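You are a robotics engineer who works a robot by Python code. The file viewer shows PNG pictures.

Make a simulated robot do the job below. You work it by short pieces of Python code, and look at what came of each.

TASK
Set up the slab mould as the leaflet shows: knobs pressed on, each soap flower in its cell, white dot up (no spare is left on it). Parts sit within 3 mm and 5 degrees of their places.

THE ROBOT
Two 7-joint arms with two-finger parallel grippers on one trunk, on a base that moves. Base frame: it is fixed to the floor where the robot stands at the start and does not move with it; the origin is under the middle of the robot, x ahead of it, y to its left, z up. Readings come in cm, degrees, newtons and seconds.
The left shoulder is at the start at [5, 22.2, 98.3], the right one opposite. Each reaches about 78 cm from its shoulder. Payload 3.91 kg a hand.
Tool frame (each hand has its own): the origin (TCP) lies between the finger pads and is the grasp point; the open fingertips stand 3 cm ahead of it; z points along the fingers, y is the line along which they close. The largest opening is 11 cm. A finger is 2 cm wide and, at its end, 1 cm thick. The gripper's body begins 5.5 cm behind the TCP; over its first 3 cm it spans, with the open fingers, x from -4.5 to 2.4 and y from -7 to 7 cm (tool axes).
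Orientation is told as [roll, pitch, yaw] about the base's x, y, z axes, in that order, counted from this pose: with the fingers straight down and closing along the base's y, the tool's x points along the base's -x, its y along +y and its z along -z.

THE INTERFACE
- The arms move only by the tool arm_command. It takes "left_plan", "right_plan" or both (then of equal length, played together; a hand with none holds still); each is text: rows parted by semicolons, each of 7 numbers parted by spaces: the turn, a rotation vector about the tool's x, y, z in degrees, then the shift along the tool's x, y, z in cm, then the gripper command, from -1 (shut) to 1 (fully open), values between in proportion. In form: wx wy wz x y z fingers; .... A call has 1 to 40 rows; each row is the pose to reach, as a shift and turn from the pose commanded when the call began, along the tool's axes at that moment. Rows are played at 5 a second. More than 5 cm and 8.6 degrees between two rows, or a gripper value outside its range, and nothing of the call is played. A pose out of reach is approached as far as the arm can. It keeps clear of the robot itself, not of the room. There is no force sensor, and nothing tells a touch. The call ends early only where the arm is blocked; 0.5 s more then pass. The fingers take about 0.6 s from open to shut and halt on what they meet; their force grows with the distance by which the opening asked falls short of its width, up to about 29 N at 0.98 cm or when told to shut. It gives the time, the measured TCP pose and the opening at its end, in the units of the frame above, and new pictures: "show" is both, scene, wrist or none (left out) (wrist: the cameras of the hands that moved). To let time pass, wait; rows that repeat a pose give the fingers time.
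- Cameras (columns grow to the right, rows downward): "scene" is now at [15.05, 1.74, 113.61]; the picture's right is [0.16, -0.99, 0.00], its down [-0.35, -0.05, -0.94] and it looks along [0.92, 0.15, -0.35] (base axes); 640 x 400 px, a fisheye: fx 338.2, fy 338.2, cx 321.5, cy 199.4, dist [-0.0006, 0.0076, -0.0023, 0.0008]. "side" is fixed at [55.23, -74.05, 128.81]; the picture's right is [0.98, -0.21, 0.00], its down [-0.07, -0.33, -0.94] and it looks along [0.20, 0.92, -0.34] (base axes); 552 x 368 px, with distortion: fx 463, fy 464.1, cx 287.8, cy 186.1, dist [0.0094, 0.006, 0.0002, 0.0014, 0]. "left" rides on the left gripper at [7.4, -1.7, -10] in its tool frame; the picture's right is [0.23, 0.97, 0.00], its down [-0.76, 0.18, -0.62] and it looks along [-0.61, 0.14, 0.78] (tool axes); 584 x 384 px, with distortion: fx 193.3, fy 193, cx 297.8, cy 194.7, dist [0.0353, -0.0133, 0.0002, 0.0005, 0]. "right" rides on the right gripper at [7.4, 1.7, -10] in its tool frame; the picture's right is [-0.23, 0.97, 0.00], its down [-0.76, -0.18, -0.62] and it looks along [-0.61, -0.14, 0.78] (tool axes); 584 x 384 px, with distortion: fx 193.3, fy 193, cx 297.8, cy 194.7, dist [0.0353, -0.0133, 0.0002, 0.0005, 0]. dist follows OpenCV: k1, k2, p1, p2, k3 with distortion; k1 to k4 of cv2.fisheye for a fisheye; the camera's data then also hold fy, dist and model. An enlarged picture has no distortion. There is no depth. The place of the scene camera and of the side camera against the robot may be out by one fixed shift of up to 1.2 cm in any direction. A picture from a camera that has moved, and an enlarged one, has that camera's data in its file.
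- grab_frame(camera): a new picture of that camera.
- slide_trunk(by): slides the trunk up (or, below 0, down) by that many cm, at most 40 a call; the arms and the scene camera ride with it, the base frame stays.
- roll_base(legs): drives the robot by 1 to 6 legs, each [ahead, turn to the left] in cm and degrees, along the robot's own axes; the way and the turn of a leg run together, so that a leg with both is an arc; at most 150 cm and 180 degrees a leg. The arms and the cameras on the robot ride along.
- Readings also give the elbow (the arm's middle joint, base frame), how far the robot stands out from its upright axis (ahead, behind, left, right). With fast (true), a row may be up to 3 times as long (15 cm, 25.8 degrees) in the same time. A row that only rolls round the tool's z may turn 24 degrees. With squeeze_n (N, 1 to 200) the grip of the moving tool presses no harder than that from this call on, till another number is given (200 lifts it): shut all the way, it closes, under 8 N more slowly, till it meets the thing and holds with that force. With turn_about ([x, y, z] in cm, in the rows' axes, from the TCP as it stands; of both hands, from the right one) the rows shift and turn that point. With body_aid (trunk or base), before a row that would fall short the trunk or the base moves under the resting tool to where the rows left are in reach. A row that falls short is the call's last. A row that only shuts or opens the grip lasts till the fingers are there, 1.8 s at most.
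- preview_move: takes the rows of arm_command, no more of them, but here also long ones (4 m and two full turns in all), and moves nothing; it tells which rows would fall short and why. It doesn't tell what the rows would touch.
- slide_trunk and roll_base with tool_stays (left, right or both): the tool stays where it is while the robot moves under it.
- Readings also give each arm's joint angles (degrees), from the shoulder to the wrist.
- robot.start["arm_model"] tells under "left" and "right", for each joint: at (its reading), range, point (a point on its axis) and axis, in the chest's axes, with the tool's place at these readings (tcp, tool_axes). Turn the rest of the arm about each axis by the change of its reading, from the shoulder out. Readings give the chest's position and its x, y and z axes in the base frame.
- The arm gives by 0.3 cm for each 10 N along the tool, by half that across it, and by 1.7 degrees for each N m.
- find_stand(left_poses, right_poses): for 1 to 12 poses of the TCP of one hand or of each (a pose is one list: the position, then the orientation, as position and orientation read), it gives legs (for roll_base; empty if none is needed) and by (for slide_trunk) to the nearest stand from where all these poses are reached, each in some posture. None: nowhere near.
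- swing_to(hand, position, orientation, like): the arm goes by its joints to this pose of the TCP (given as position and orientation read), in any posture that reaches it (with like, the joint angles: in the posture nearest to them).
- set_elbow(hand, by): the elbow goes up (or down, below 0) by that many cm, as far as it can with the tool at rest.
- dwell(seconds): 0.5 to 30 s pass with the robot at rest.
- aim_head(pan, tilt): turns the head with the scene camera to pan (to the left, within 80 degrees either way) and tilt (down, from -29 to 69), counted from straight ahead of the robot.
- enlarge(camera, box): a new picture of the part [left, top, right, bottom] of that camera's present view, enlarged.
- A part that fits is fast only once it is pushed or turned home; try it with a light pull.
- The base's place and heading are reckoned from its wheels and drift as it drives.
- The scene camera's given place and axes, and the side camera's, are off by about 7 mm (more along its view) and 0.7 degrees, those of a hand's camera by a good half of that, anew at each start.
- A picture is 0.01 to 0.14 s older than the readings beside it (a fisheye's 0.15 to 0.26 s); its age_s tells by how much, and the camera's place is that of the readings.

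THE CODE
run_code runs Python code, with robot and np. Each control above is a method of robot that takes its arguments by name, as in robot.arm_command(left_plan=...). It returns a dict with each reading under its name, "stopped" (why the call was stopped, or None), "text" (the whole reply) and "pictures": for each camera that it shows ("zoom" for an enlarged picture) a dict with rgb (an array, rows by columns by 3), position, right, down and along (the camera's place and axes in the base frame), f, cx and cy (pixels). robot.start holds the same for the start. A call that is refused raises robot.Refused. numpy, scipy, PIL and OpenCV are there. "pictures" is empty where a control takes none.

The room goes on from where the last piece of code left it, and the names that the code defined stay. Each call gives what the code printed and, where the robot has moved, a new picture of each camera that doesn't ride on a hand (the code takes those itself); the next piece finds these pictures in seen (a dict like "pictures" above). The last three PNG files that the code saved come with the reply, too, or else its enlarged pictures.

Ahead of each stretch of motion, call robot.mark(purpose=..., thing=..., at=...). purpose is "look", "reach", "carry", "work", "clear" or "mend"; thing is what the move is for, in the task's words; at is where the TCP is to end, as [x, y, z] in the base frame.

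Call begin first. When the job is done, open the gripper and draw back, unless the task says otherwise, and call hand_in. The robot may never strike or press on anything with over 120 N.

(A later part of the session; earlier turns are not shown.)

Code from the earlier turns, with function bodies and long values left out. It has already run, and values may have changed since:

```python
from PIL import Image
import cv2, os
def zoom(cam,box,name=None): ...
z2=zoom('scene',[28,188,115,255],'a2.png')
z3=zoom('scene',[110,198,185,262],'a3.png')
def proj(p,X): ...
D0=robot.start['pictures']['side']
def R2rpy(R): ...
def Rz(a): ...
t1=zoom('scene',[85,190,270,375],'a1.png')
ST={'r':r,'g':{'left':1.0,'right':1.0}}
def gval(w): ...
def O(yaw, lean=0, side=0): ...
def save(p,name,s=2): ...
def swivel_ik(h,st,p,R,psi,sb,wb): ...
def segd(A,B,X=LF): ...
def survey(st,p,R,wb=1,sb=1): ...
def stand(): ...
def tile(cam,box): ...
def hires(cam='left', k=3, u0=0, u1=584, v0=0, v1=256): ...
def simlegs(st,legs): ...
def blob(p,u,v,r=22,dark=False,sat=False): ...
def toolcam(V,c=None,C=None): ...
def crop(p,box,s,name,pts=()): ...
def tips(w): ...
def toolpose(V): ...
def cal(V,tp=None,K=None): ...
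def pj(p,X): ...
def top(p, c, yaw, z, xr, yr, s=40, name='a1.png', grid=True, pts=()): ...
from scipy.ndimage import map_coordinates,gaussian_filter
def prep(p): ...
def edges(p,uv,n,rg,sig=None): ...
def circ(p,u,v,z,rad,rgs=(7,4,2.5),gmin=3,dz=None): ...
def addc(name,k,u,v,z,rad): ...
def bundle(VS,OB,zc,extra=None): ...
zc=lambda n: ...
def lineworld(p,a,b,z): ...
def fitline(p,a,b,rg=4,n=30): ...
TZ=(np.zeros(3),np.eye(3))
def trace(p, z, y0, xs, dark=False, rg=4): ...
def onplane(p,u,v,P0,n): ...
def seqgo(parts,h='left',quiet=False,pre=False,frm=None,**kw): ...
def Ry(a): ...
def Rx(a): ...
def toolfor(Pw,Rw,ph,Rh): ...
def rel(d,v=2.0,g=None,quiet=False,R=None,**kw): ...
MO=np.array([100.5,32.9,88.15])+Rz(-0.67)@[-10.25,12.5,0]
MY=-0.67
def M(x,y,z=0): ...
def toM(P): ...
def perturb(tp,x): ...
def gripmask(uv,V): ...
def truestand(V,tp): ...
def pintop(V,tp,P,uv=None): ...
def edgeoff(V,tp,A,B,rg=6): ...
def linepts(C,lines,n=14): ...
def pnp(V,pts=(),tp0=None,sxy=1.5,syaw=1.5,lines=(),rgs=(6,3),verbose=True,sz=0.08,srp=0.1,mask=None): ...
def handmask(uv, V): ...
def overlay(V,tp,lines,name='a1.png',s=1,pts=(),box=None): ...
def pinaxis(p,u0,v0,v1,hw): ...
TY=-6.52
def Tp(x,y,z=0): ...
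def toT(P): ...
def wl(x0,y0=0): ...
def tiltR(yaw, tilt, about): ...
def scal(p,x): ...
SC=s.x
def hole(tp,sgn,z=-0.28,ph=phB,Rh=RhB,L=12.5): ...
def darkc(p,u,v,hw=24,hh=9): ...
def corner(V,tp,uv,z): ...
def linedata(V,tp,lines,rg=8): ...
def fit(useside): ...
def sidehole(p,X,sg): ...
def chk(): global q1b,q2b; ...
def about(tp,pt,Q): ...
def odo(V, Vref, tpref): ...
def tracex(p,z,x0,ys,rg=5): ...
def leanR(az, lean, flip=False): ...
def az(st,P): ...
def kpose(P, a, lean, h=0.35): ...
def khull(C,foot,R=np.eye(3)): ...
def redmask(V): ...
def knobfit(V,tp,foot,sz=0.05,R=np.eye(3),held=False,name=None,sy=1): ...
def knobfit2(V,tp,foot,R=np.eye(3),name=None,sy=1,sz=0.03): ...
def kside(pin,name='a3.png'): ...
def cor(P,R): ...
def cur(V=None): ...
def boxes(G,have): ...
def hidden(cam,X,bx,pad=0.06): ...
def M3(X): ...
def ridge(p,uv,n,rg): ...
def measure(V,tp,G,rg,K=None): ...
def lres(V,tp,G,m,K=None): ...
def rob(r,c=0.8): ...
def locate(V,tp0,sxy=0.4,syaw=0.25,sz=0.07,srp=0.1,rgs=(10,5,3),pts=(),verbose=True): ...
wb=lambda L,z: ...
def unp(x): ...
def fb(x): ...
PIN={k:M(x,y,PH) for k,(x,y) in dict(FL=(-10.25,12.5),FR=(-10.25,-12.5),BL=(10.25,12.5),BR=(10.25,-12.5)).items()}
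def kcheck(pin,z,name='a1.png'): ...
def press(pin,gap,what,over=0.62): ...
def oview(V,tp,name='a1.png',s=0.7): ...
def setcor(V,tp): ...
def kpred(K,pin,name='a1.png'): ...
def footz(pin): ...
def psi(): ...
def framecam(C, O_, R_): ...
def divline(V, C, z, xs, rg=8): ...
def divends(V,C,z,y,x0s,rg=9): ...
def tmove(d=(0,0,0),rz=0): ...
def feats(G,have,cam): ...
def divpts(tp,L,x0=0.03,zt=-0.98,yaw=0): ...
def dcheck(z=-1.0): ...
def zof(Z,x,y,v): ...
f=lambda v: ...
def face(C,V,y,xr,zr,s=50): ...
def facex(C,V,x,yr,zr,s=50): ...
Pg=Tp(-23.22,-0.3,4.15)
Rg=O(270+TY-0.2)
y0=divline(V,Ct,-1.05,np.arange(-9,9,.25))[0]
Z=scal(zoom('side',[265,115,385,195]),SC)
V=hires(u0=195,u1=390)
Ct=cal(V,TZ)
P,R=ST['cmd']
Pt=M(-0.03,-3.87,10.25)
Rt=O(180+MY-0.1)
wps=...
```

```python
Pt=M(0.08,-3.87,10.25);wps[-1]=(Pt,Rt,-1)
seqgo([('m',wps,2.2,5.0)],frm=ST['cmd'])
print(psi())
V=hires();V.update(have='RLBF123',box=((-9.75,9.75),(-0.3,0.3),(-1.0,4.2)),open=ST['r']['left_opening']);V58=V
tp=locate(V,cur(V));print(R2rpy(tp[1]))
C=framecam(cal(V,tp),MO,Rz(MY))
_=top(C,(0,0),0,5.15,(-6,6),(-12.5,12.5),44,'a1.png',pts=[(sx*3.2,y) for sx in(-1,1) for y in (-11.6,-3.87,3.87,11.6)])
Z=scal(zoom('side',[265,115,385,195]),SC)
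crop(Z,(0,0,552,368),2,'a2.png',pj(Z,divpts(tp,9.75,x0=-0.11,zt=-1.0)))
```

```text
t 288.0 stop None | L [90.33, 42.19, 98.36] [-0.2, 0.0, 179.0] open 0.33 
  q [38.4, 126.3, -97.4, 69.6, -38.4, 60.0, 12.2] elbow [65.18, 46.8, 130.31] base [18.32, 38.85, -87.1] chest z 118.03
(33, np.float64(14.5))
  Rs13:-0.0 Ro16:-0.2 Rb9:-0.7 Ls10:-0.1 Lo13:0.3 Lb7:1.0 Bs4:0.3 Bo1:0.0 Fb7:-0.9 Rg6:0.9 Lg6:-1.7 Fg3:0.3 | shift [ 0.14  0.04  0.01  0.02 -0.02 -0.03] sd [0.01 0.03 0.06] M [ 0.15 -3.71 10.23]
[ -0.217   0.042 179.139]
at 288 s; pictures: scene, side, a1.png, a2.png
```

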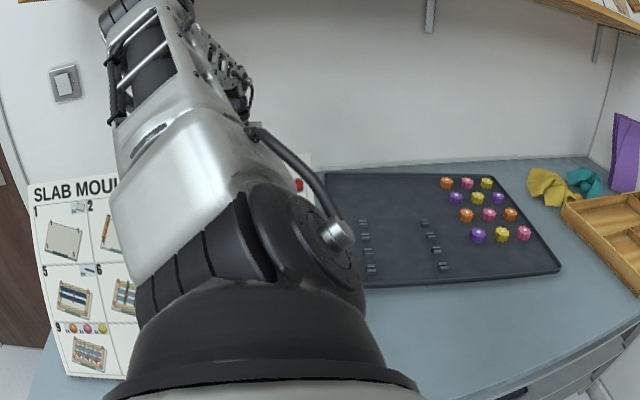

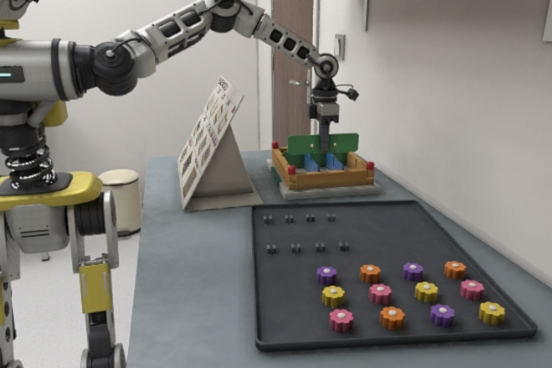

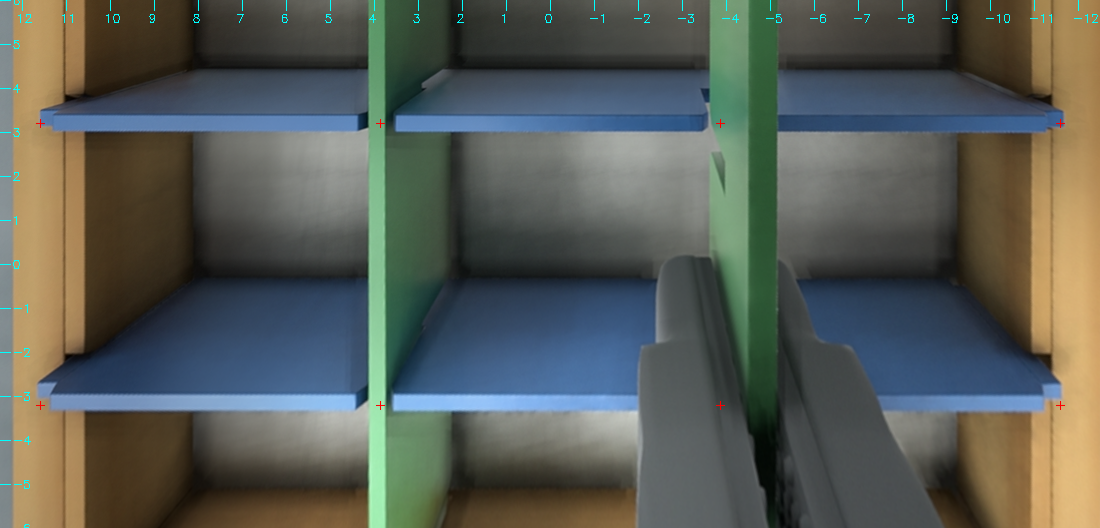

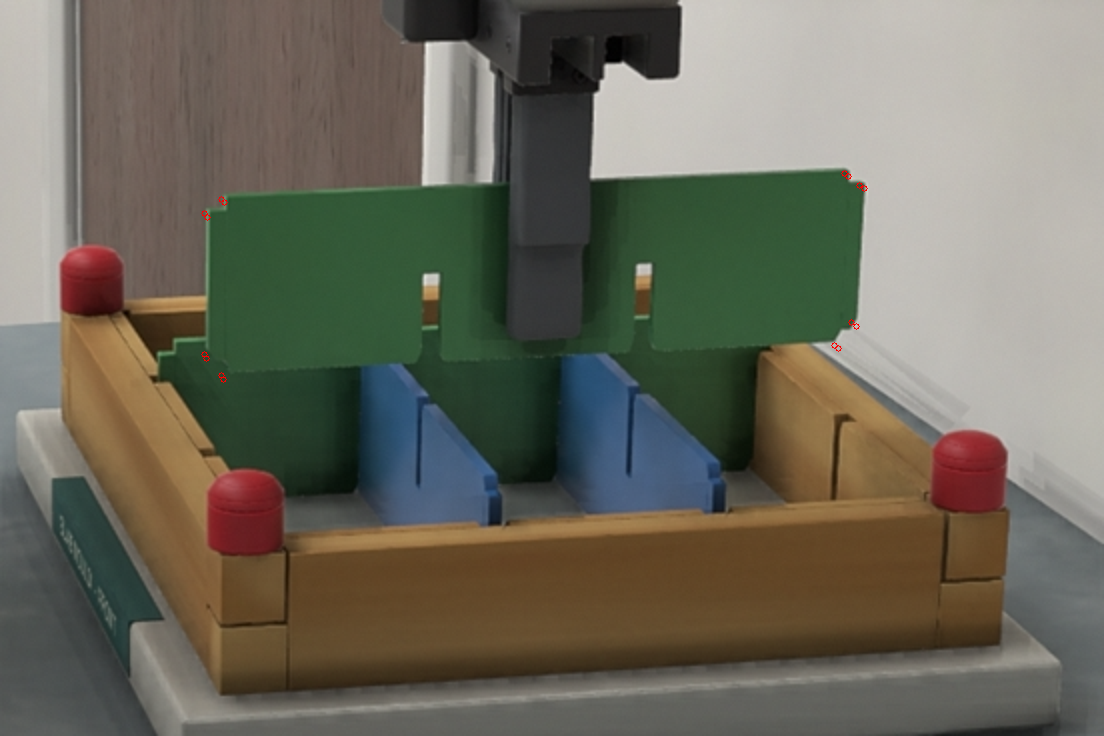

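```python
setcor(V,tp)
P,R=ST['cmd'];R=Rz(0.2)@R
d=np.array([0.0,-0.19,0])
seqgo([('m',[(P+d+[0,0,-0.4],R,-1),(P+d+[0,0,-4.2],R,-1)],0.6)],frm=ST['cmd'])
V=hires();V.update(have='RLBF123',box=((-9.75,9.75),(-0.3,0.3),(-1.0,4.2)),open=ST['r']['left_opening']);V59=V
tp=locate(V,cur(V));print(R2rpy(tp[1]))
Z=scal(zoom('side',[265,115,385,195]),SC)
crop(Z,(0,0,552,368),2,'a2.png',pj(Z,divpts(tp,9.75,x0=-0.11,zt=-1.0)))
```

```text
cor [ 0.166 -0.329  0.   ] 0.17
t 290.2 stop None | L [90.36, 41.78, 94.14] [-0.2, 0.0, 179.4] open 0.33 
  q [40.6, 122.0, -102.5, 69.2, -37.6, 54.8, 12.7] elbow [66.17, 46.3, 128.53] base [18.32, 38.85, -87.1] chest z 118.03
  Rs9:0.2 Ro12:-0.2 Rb9:-1.0 Ls7:-0.1 Lo9:0.2 Lb6:0.9 Fs1:-0.6 Fb6:0.9 Rg6:-0.4 Lg6:0.1 | shift [-0.1   0.04  0.02 -0.01  0.   -0.02] sd [0.02 0.02 0.07] M [ 0.1  -4.    6.05]
[ -0.253  -0.007 179.562]
at 290 s; pictures: scene, side, a2.png
```

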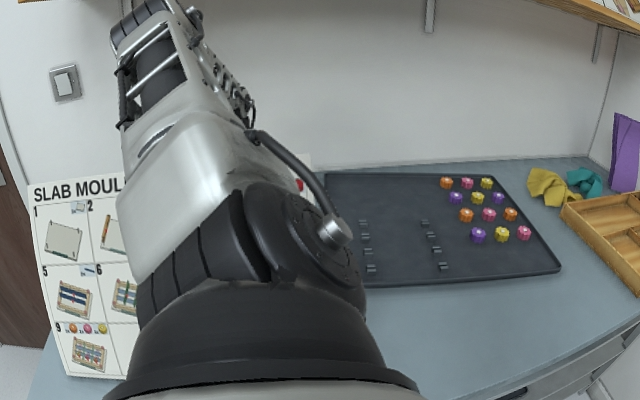

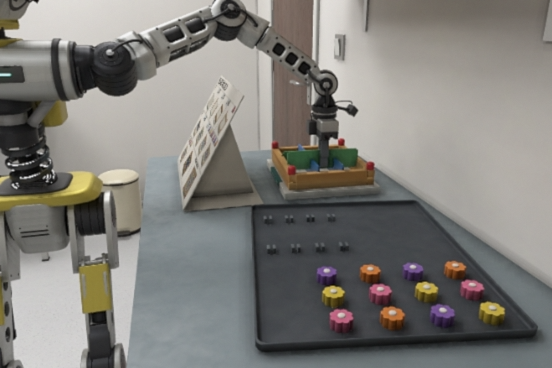

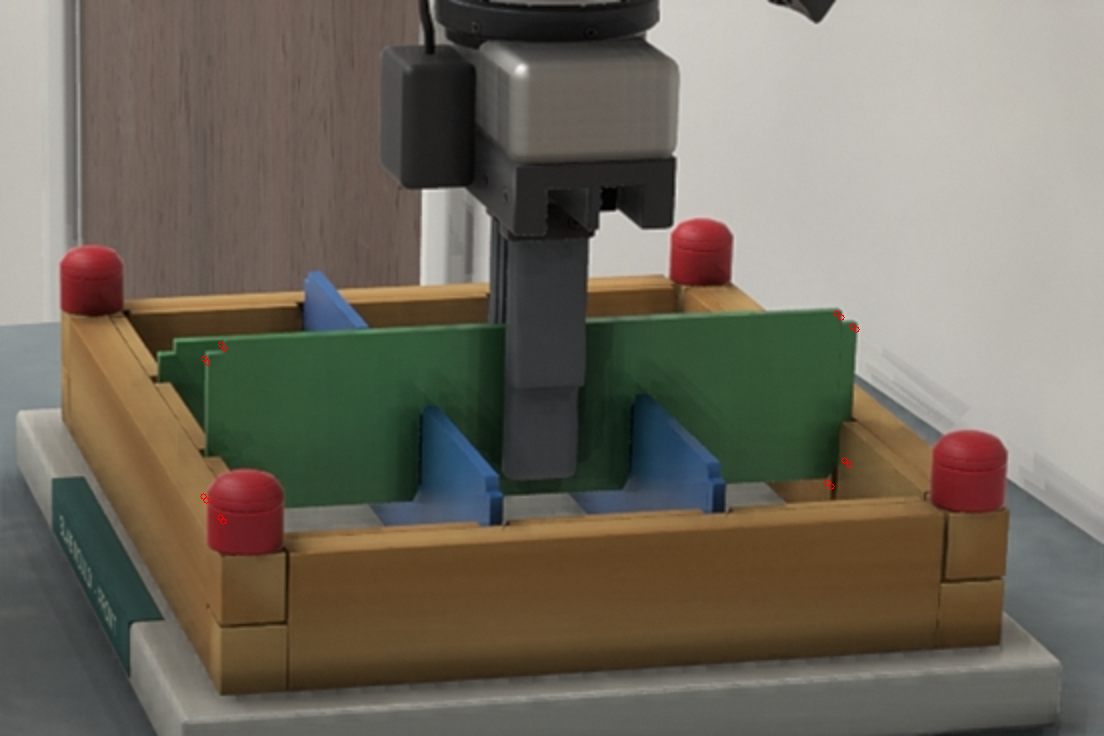

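```python
P,R=ST['cmd']
P1=P+[0,0.05,-2.12]
seqgo([('m',[(P1,R,-1)],0.7)],frm=ST['cmd'])
robot.mark(purpose='clear',thing='second green divider',at=(P1+[0,0,6.0]).round(1).tolist())
seqgo([('g',gval(1.9),2),('m',[(P1+[0,0,6.0],R,None)],2.5)],frm=ST['cmd'])
V=hires();V.update(have='RLBF1234',box=None,open=ST['r']['left_opening']);V60=V
tp=locate(V,cur(V));print(R2rpy(tp[1]));setcor(V,tp);tp60=tp
C=framecam(cal(V,tp),MO,Rz(MY))
_=top(C,(0,0),0,5.15,(-10,10),(-12.5,12.5),44,'a1.png',pts=[(sx*3.2,y) for sx in(-1,1) for y in (-11.6,-3.87,3.87,11.6)])
Z=scal(zoom('side',[265,115,385,195]),SC)
crop(Z,(0,0,552,368),2,'a2.png')
print(truestand(V,tp))
```

```text
t 291.8 stop None | L [90.3, 41.86, 91.98] [-0.2, 0.1, 179.5] open 0.33 
  q [42.3, 119.6, -105.9, 68.3, -36.8, 52.3, 12.1] elbow [66.77, 45.68, 127.58] base [18.32, 38.85, -87.1] chest z 118.03
t 294.0 stop None | L [90.42, 41.86, 97.9] [-0.2, 0.1, 179.5] open 1.94 
  q [37.4, 125.8, -97.5, 69.9, -37.3, 58.9, 12.6] elbow [64.98, 46.44, 130.68] base [18.32, 38.85, -87.1] chest z 118.03
  Rs10:0.0 Ro15:-0.3 Rb9:-0.8 Ls10:-0.1 Lo13:0.3 Lb6:0.9 Bs5:0.3 Bo1:-0.1 Fs1:-1.2 Fb8:-0.7 Rg6:1.0 Lg6:-1.4 Fg3:0.2 | shift [-0.17  0.06  0.14  0.04 -0.05 -0.03] sd [0.01 0.02 0.06] M [ 0.15 -3.97  9.87]
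[ -0.249   0.161 179.582]
cor [-0.001 -0.269  0.   ] 0.14
(np.float64(18.33), np.float64(38.4), np.float64(-86.96), np.float64(118.03))
at 294 s; pictures: scene, side, a1.png, a2.png
```

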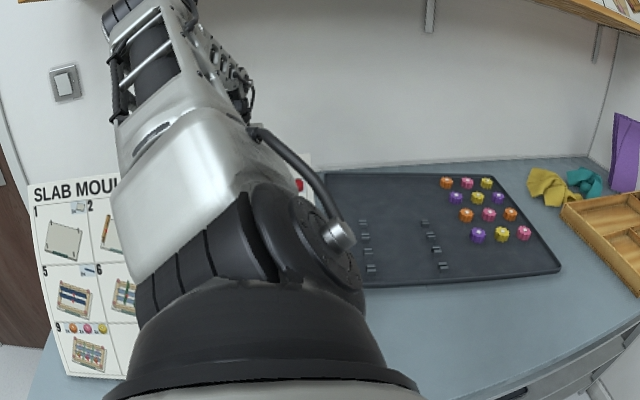

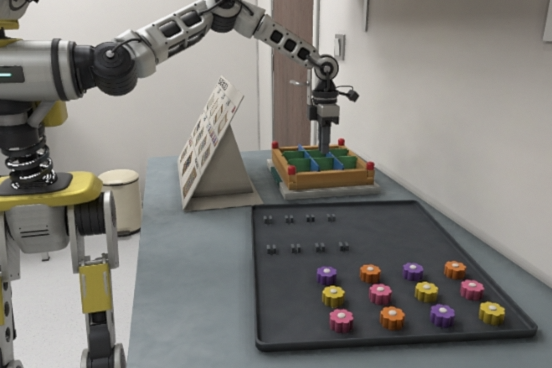

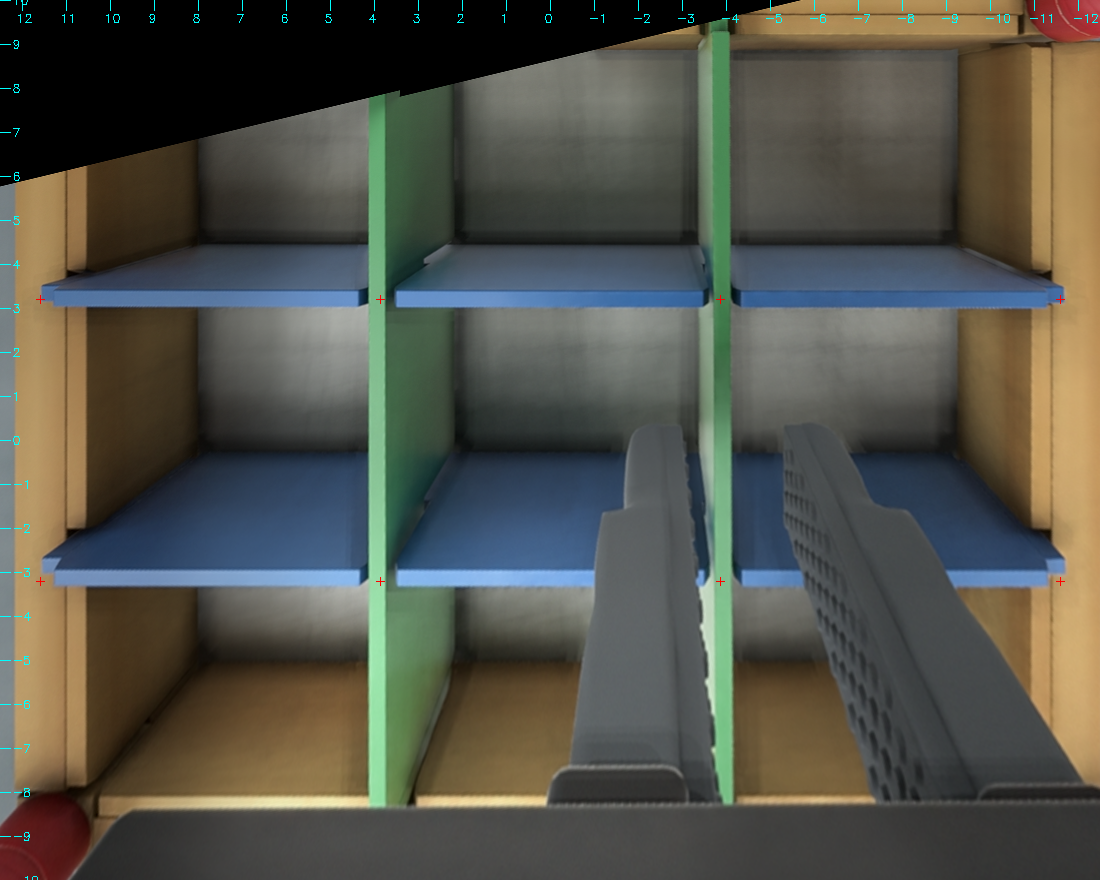

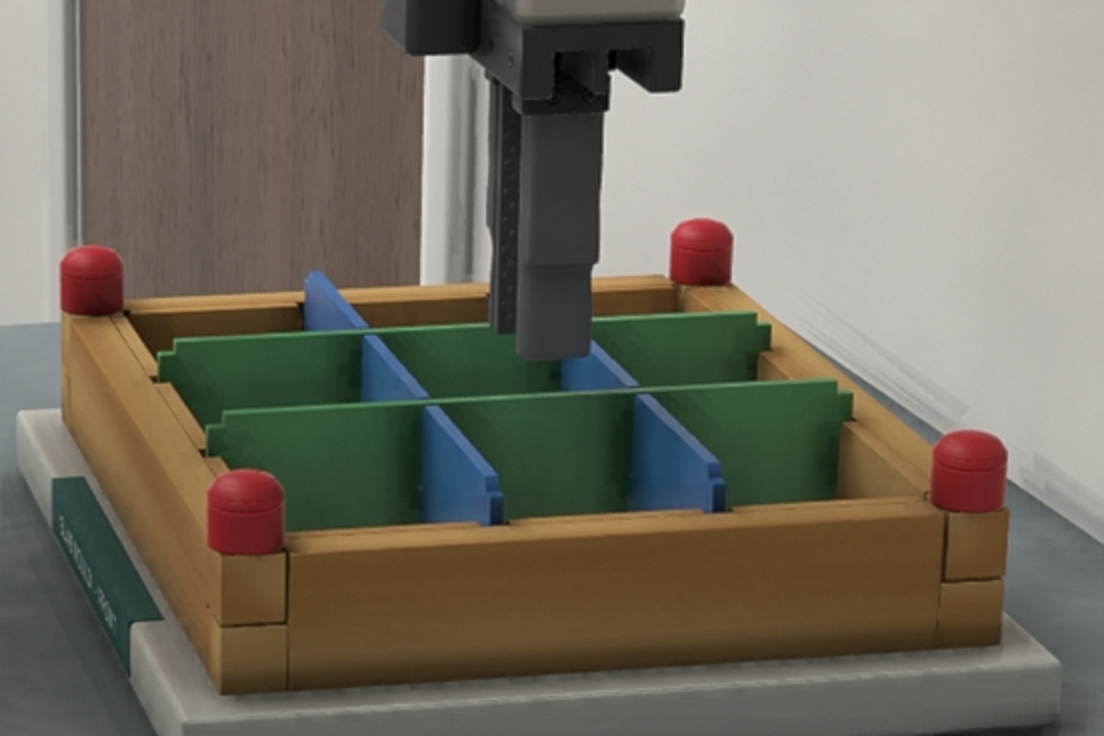

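```python
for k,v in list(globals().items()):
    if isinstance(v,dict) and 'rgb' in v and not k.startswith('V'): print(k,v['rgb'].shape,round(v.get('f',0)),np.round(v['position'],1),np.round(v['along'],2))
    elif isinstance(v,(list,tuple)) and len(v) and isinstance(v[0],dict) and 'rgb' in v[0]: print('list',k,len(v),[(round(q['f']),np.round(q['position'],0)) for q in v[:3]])
import os,glob
print(glob.glob('*.png'))
save(t1,'a1.png',2) if isinstance(t1,dict) else print(type(t1))
```

```text
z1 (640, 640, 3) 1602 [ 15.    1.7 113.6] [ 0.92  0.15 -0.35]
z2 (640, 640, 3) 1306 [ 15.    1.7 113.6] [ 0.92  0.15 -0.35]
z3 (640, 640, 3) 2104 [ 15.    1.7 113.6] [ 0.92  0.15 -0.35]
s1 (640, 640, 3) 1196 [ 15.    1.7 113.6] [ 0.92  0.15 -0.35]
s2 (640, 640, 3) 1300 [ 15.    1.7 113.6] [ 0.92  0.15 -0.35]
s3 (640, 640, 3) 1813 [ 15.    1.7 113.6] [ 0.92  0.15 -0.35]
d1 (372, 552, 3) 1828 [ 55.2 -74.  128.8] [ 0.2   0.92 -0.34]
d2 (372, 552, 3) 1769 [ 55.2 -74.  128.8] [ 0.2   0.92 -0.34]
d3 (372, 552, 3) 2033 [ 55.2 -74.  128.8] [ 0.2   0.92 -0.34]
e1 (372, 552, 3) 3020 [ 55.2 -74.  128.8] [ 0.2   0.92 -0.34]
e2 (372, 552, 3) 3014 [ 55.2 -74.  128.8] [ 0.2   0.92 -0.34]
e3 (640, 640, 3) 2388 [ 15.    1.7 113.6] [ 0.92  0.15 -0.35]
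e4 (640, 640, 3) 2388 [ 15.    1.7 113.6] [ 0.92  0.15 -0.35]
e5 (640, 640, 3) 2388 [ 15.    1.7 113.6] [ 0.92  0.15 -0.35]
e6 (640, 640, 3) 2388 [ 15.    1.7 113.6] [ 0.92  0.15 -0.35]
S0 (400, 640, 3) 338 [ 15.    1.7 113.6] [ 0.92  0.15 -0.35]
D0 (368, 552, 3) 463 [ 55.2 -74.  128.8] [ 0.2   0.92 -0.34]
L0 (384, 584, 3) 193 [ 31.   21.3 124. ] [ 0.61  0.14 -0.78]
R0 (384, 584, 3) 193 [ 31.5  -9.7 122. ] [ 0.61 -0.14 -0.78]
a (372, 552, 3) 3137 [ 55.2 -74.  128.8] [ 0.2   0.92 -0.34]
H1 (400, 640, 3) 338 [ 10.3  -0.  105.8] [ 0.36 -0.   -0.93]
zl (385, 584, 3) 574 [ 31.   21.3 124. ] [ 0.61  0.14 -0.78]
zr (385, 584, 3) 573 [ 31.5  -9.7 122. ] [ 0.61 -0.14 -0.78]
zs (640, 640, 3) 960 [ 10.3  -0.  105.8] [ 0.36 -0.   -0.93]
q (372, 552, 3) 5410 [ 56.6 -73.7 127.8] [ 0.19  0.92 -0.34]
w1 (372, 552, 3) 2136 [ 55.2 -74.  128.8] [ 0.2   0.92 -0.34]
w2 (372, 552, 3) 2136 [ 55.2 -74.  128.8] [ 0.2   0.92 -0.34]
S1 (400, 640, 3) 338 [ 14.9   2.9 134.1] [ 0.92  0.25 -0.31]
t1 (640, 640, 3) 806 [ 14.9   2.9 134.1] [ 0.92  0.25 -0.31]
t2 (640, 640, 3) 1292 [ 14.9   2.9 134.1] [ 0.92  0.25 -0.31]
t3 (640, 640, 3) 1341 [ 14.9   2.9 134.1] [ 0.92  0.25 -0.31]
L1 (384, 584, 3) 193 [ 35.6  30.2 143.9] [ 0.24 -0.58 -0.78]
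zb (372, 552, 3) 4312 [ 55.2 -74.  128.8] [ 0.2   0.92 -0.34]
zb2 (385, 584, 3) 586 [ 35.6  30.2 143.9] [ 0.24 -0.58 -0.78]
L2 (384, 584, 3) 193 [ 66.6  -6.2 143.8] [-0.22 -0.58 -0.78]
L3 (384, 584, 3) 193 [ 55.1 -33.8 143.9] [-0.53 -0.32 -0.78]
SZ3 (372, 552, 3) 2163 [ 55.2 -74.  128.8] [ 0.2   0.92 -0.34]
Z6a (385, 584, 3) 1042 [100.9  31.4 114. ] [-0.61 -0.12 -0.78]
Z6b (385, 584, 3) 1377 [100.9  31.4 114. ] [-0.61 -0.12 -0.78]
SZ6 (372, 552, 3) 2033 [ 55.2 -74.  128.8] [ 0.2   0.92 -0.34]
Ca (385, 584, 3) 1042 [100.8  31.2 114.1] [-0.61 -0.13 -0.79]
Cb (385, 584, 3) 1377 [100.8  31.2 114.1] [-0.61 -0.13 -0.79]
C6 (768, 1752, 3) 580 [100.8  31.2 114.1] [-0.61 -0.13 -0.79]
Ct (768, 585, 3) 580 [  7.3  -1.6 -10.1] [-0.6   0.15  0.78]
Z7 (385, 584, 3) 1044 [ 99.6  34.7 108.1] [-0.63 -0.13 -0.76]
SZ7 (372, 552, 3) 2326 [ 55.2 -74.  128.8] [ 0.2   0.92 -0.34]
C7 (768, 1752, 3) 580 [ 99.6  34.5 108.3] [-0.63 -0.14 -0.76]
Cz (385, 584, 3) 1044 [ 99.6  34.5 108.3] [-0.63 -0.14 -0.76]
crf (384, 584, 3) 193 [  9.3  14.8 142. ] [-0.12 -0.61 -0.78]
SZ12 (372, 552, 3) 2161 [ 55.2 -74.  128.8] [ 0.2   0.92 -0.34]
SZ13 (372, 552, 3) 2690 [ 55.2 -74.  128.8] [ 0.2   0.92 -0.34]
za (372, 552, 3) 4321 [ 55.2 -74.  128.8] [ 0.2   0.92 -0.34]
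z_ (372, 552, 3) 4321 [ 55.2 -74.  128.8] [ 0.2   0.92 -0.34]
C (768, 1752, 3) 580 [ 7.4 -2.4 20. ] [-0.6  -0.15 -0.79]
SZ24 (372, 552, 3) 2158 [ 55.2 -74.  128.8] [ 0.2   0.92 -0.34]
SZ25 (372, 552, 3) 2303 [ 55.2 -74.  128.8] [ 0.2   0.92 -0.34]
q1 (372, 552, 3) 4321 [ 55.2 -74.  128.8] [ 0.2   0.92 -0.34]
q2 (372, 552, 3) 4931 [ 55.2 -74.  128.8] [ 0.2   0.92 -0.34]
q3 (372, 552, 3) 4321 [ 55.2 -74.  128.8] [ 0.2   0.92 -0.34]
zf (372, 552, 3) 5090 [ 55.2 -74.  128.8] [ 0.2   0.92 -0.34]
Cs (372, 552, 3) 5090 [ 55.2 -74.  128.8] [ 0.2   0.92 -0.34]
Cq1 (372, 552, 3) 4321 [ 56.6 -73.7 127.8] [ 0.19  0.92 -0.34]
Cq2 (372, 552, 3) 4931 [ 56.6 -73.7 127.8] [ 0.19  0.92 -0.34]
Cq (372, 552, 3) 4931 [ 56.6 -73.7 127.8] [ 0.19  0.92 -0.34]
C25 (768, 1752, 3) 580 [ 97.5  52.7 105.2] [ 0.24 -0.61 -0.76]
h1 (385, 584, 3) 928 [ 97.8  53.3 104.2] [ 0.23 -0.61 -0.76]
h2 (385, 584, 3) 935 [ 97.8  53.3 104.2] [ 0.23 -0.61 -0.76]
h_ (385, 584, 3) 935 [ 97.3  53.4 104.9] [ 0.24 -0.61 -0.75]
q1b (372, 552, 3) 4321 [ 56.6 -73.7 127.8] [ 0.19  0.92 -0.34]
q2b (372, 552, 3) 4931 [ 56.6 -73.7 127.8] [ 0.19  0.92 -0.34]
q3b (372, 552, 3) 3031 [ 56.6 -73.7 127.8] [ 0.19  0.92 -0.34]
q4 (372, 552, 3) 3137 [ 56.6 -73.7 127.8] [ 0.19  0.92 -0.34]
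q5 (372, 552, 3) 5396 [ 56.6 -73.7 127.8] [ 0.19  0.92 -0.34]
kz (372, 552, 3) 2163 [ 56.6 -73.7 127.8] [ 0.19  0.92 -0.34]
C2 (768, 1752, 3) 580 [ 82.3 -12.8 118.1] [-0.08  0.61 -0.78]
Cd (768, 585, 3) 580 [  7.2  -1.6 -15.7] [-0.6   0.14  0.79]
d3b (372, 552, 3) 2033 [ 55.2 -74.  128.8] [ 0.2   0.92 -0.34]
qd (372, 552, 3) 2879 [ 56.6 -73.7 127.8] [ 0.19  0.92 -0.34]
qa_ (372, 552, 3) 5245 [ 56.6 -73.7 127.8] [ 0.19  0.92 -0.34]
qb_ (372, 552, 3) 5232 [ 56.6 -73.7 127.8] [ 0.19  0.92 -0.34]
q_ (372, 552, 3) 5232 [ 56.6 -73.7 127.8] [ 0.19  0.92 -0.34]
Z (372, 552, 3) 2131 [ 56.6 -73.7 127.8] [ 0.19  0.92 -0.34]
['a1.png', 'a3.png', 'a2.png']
at 294 s; pictures: a1.png
```

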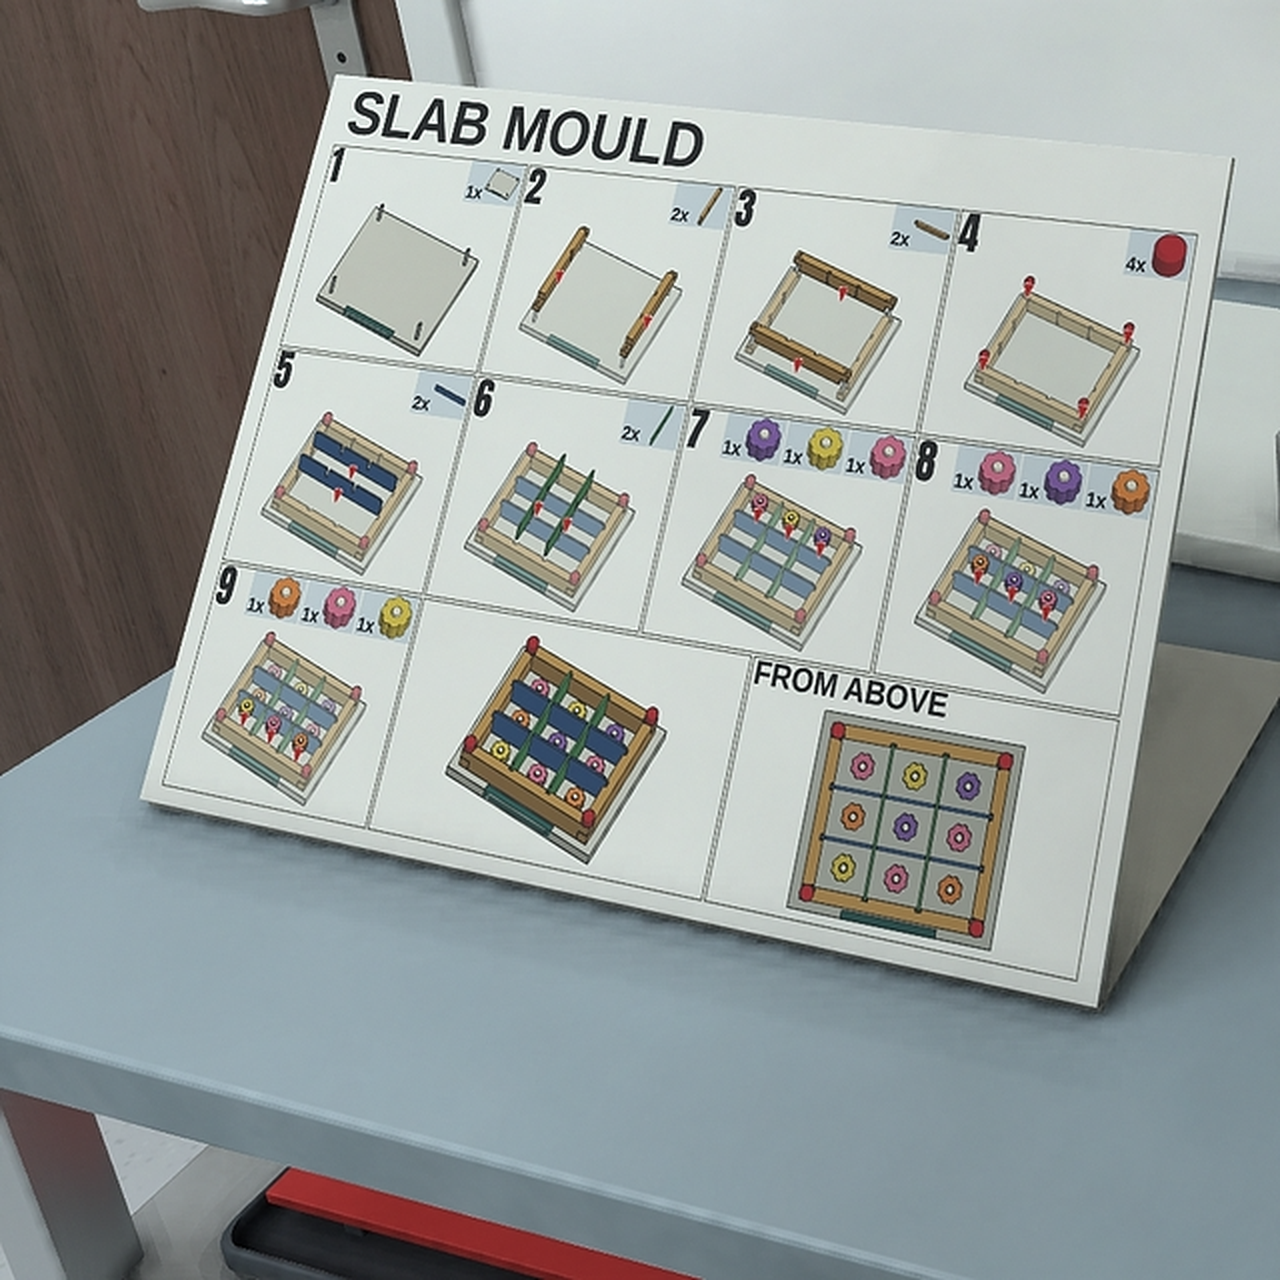

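```python
save(z3,'a1.png',1.8);save(z2,'a2.png',1.5)
```

```text
at 294 s; pictures: a1.png, a2.png
```

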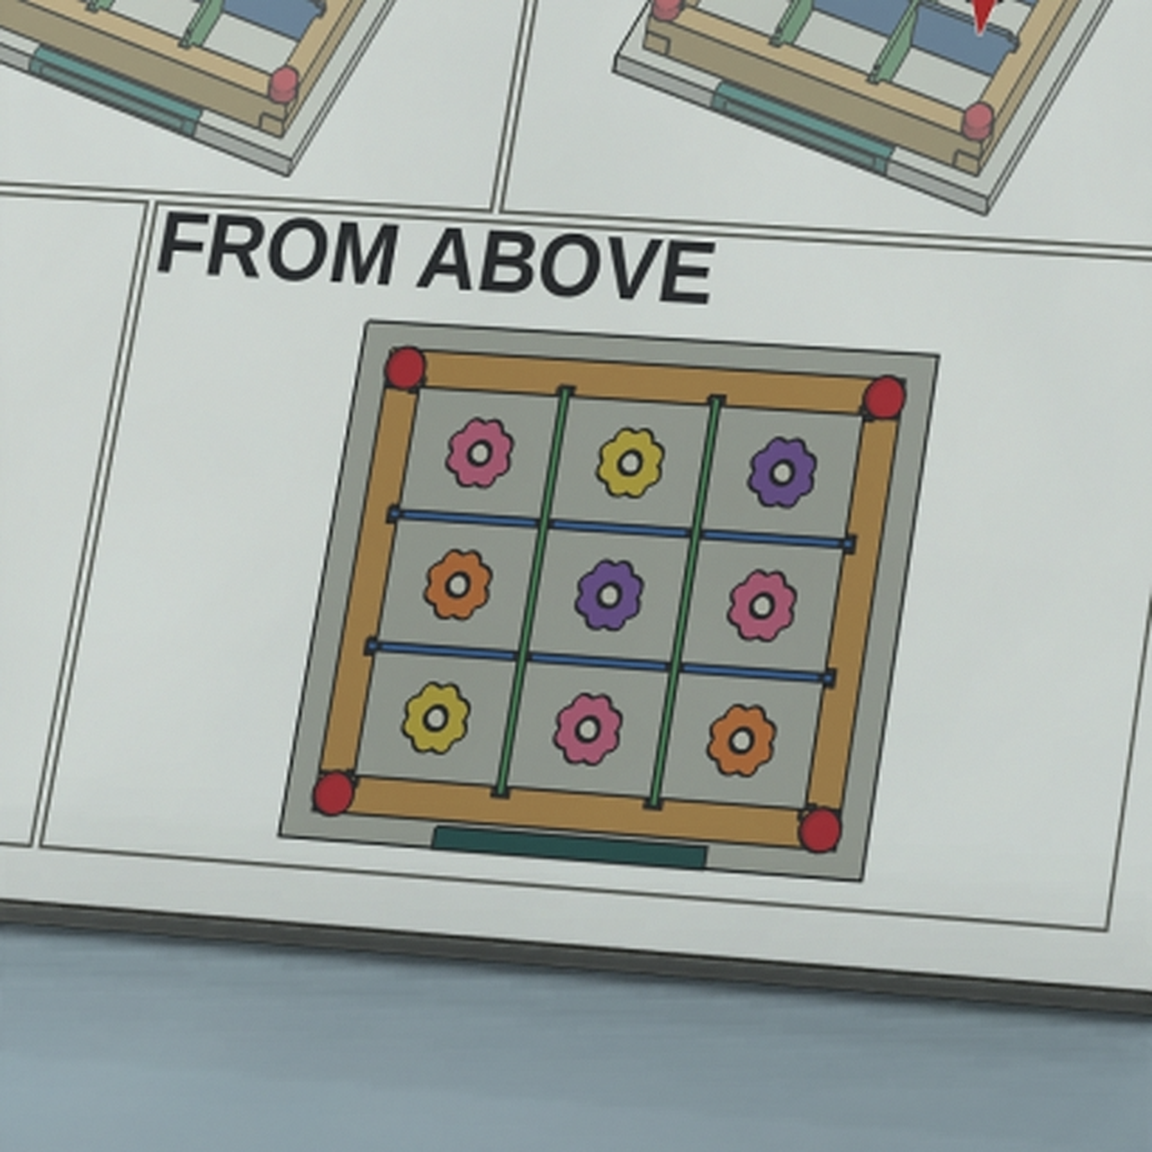

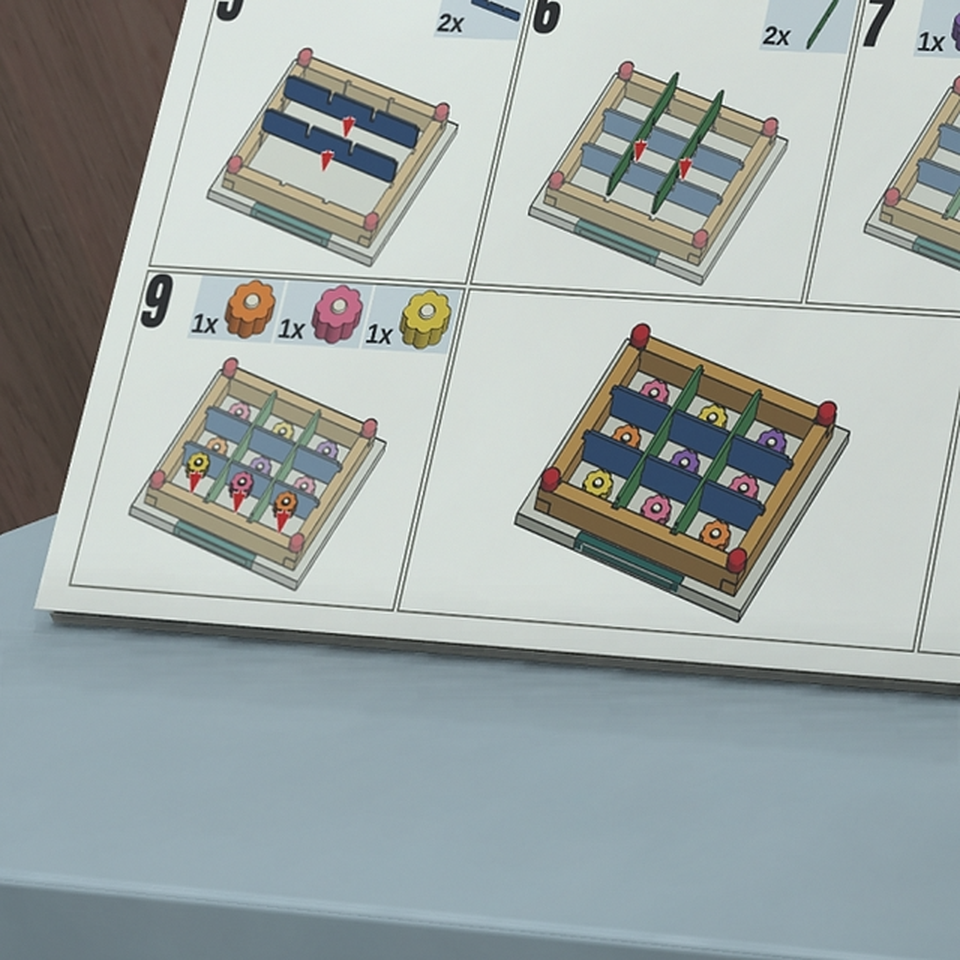

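```python
print(PIN)
im=z3['rgb'].astype(np.float32)
red=((im[...,0]>120)&(im[...,1]<70)&(im[...,2]<75)).astype(np.uint8)
n,lab,st_,cen=cv2.connectedComponentsWithStats(red)
def near(u,v): 
    i=np.argmin(np.linalg.norm(cen-np.array([u,v])/1.8,axis=1));return cen[i]
src=np.float32([near(406,367),near(884,397),near(820,830),near(334,793)])
# divider crossings / knob centres in mould coordinates
px,py=10.45,12.65
print(src)
import scipy.ndimage as ndi
s=40
def Hm(px,py):
    dst=np.float32([[(15-py)*s,(13-px)*s],[(15+py)*s,(13-px)*s],[(15+py)*s,(13+px)*s],[(15-py)*s,(13+px)*s]])
    return cv2.getPerspectiveTransform(src,dst)
pin=np.abs(np.array(PIN if not isinstance(PIN,dict) else list(PIN.values()))).reshape(-1,np.array(PIN if not isinstance(PIN,dict) else list(PIN.values())).shape[-1]);print(pin)
```

```text
{'FL': array([80.294, 58.138, 93.17 ]), 'FR': array([80.001, 33.14 , 93.17 ]), 'BL': array([100.792,  57.898,  93.17 ]), 'BR': array([100.5 ,  32.9 ,  93.17])}
[[225.127 204.251]
 [491.47  220.623]
 [455.785 461.025]
 [185.206 440.439]]
[[ 80.294  58.138  93.17 ]
 [ 80.001  33.14   93.17 ]
 [100.792  57.898  93.17 ]
 [100.5    32.9    93.17 ]]
at 294 s; pictures: none, as the robot has not moved
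```

```python
H_=Hm(10.25,12.5)
rect=cv2.warpPerspective(z3['rgb'],H_,(30*s,26*s),flags=cv2.INTER_CUBIC)
Image.fromarray(rect).save('a1.png')
hsv=cv2.cvtColor(rect,cv2.COLOR_RGB2HSV).astype(float);g_=rect.astype(float).mean(2)
for x in (6.37,0,-6.37):
    for y in (7.87,0,-7.87):
        u,v=(15-y)*s,(13-x)*s
        a=np.linspace(0,2*np.pi,180,endpoint=False)
        for it in range(3):
            rr=np.arange(1.2,2.2,0.01)
            U=u-np.outer(np.sin(a),rr)*s;Vv=v-np.outer(np.cos(a),rr)*s
            val=map_coordinates(rect.astype(float).max(2),[Vv,U],order=1);r_=rr[val.argmin(1)]
            u-=2*(r_*np.sin(a)).mean()*s;v-=2*(r_*np.cos(a)).mean()*s
        F=[abs((r_*np.exp(-1j*k*a)).mean())*2 for k in (6,7,8,9)];c8=(r_*np.exp(-8j*a)).mean()
        print(x,y,'->',round(13-v/s,2),round(15-u/s,2),'r',r_.mean().round(2),np.round(F,3),'petal at',round(-np.degrees(np.angle(c8))/8,1))
```

```text
6.37 7.87 -> 6.38 7.91 r 1.62 [0.003 0.005 0.109 0.002] petal at 22.4
6.37 0 -> 6.37 0.03 r 1.62 [0.004 0.007 0.108 0.004] petal at 22.4
6.37 -7.87 -> 6.37 -7.83 r 1.61 [0.003 0.002 0.107 0.002] petal at 22.5
0 7.87 -> 0.01 7.91 r 1.62 [0.006 0.001 0.11  0.004] petal at -22.5
0 0 -> 0.0 0.04 r 1.61 [0.003 0.002 0.109 0.003] petal at -22.3
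0 -7.87 -> 0.0 -7.83 r 1.62 [0.002 0.002 0.11  0.003] petal at 22.4
-6.37 7.87 -> -6.36 7.9 r 1.62 [0.003 0.002 0.109 0.002] petal at 22.3
-6.37 0 -> -6.36 0.04 r 1.62 [0.002 0.003 0.107 0.004] petal at 22.3
-6.37 -7.87 -> -6.36 -7.83 r 1.62 [0.003 0.002 0.107 0.   ] petal at 22.3
at 294 s; pictures: a1.png
```

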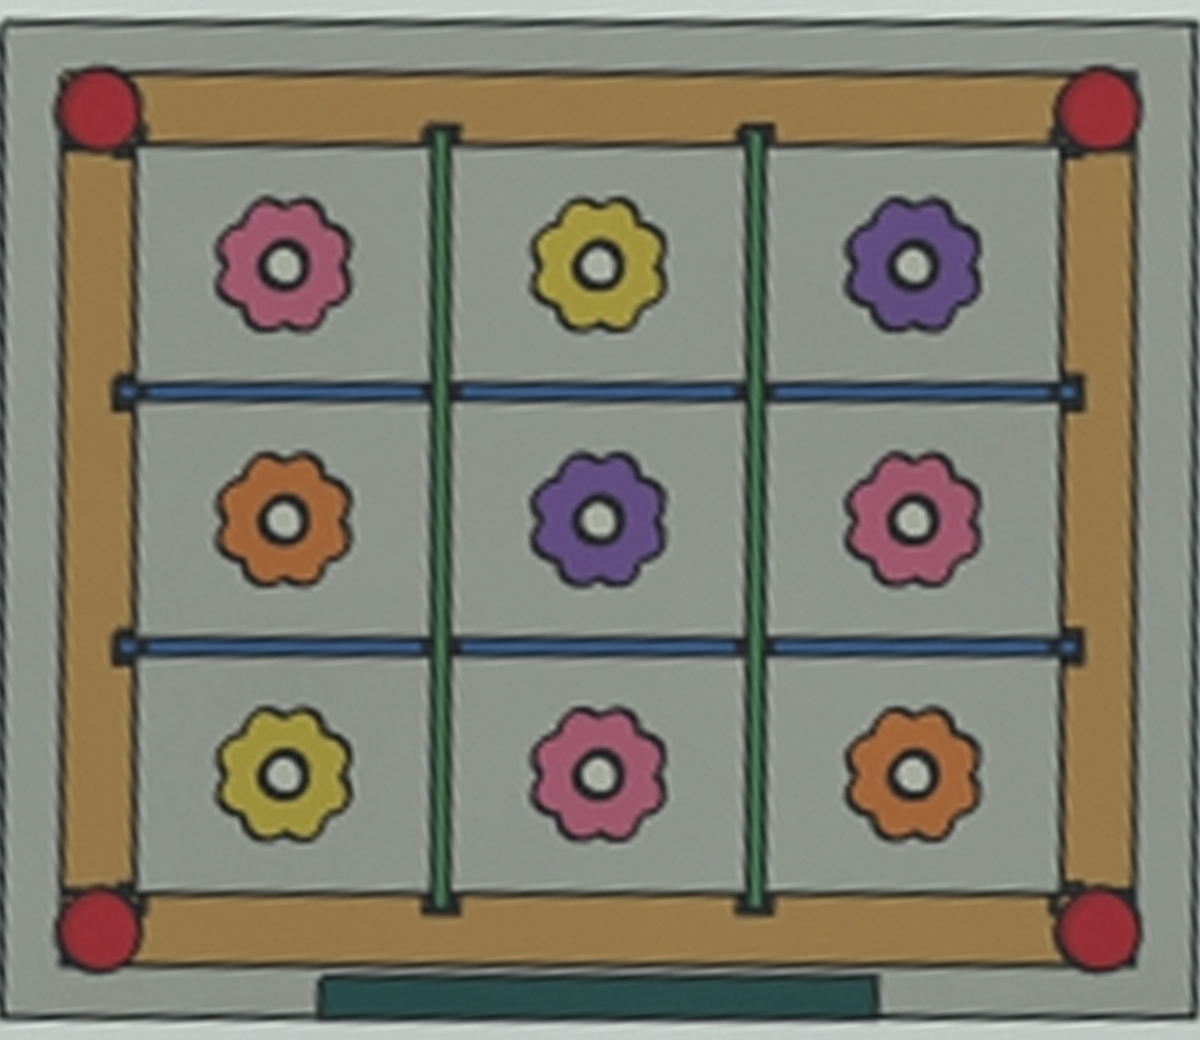

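```python
FX=[-14.47,-7.0,0.47,7.93];FY=[-17.92,-24.19,-30.46]
FL={}
tiles=[]
for i,x in enumerate(FX):
    row=[]
    for j,y in enumerate(FY):
        W=Tp(x,y,1.2);u,v=proj(D0,W)
        Zf=scal(zoom('side',[float(u-46),float(v-31),float(u+46),float(v+31)]),SC)
        FL[(i+1,j+1)]=dict(Z=Zf,P=Tp(x,y,0))
        row.append(top(Zf,W,0,88.05,(-2.6,2.6),(-2.6,2.6),50,None))
    tiles.append(np.hstack(row))
Image.fromarray(np.vstack(tiles[::-1])).save('a1.png')
save(FL[(1,1)]['Z'],'a2.png',2)
```

```text
at 294 s; pictures: a1.png, a2.png
```

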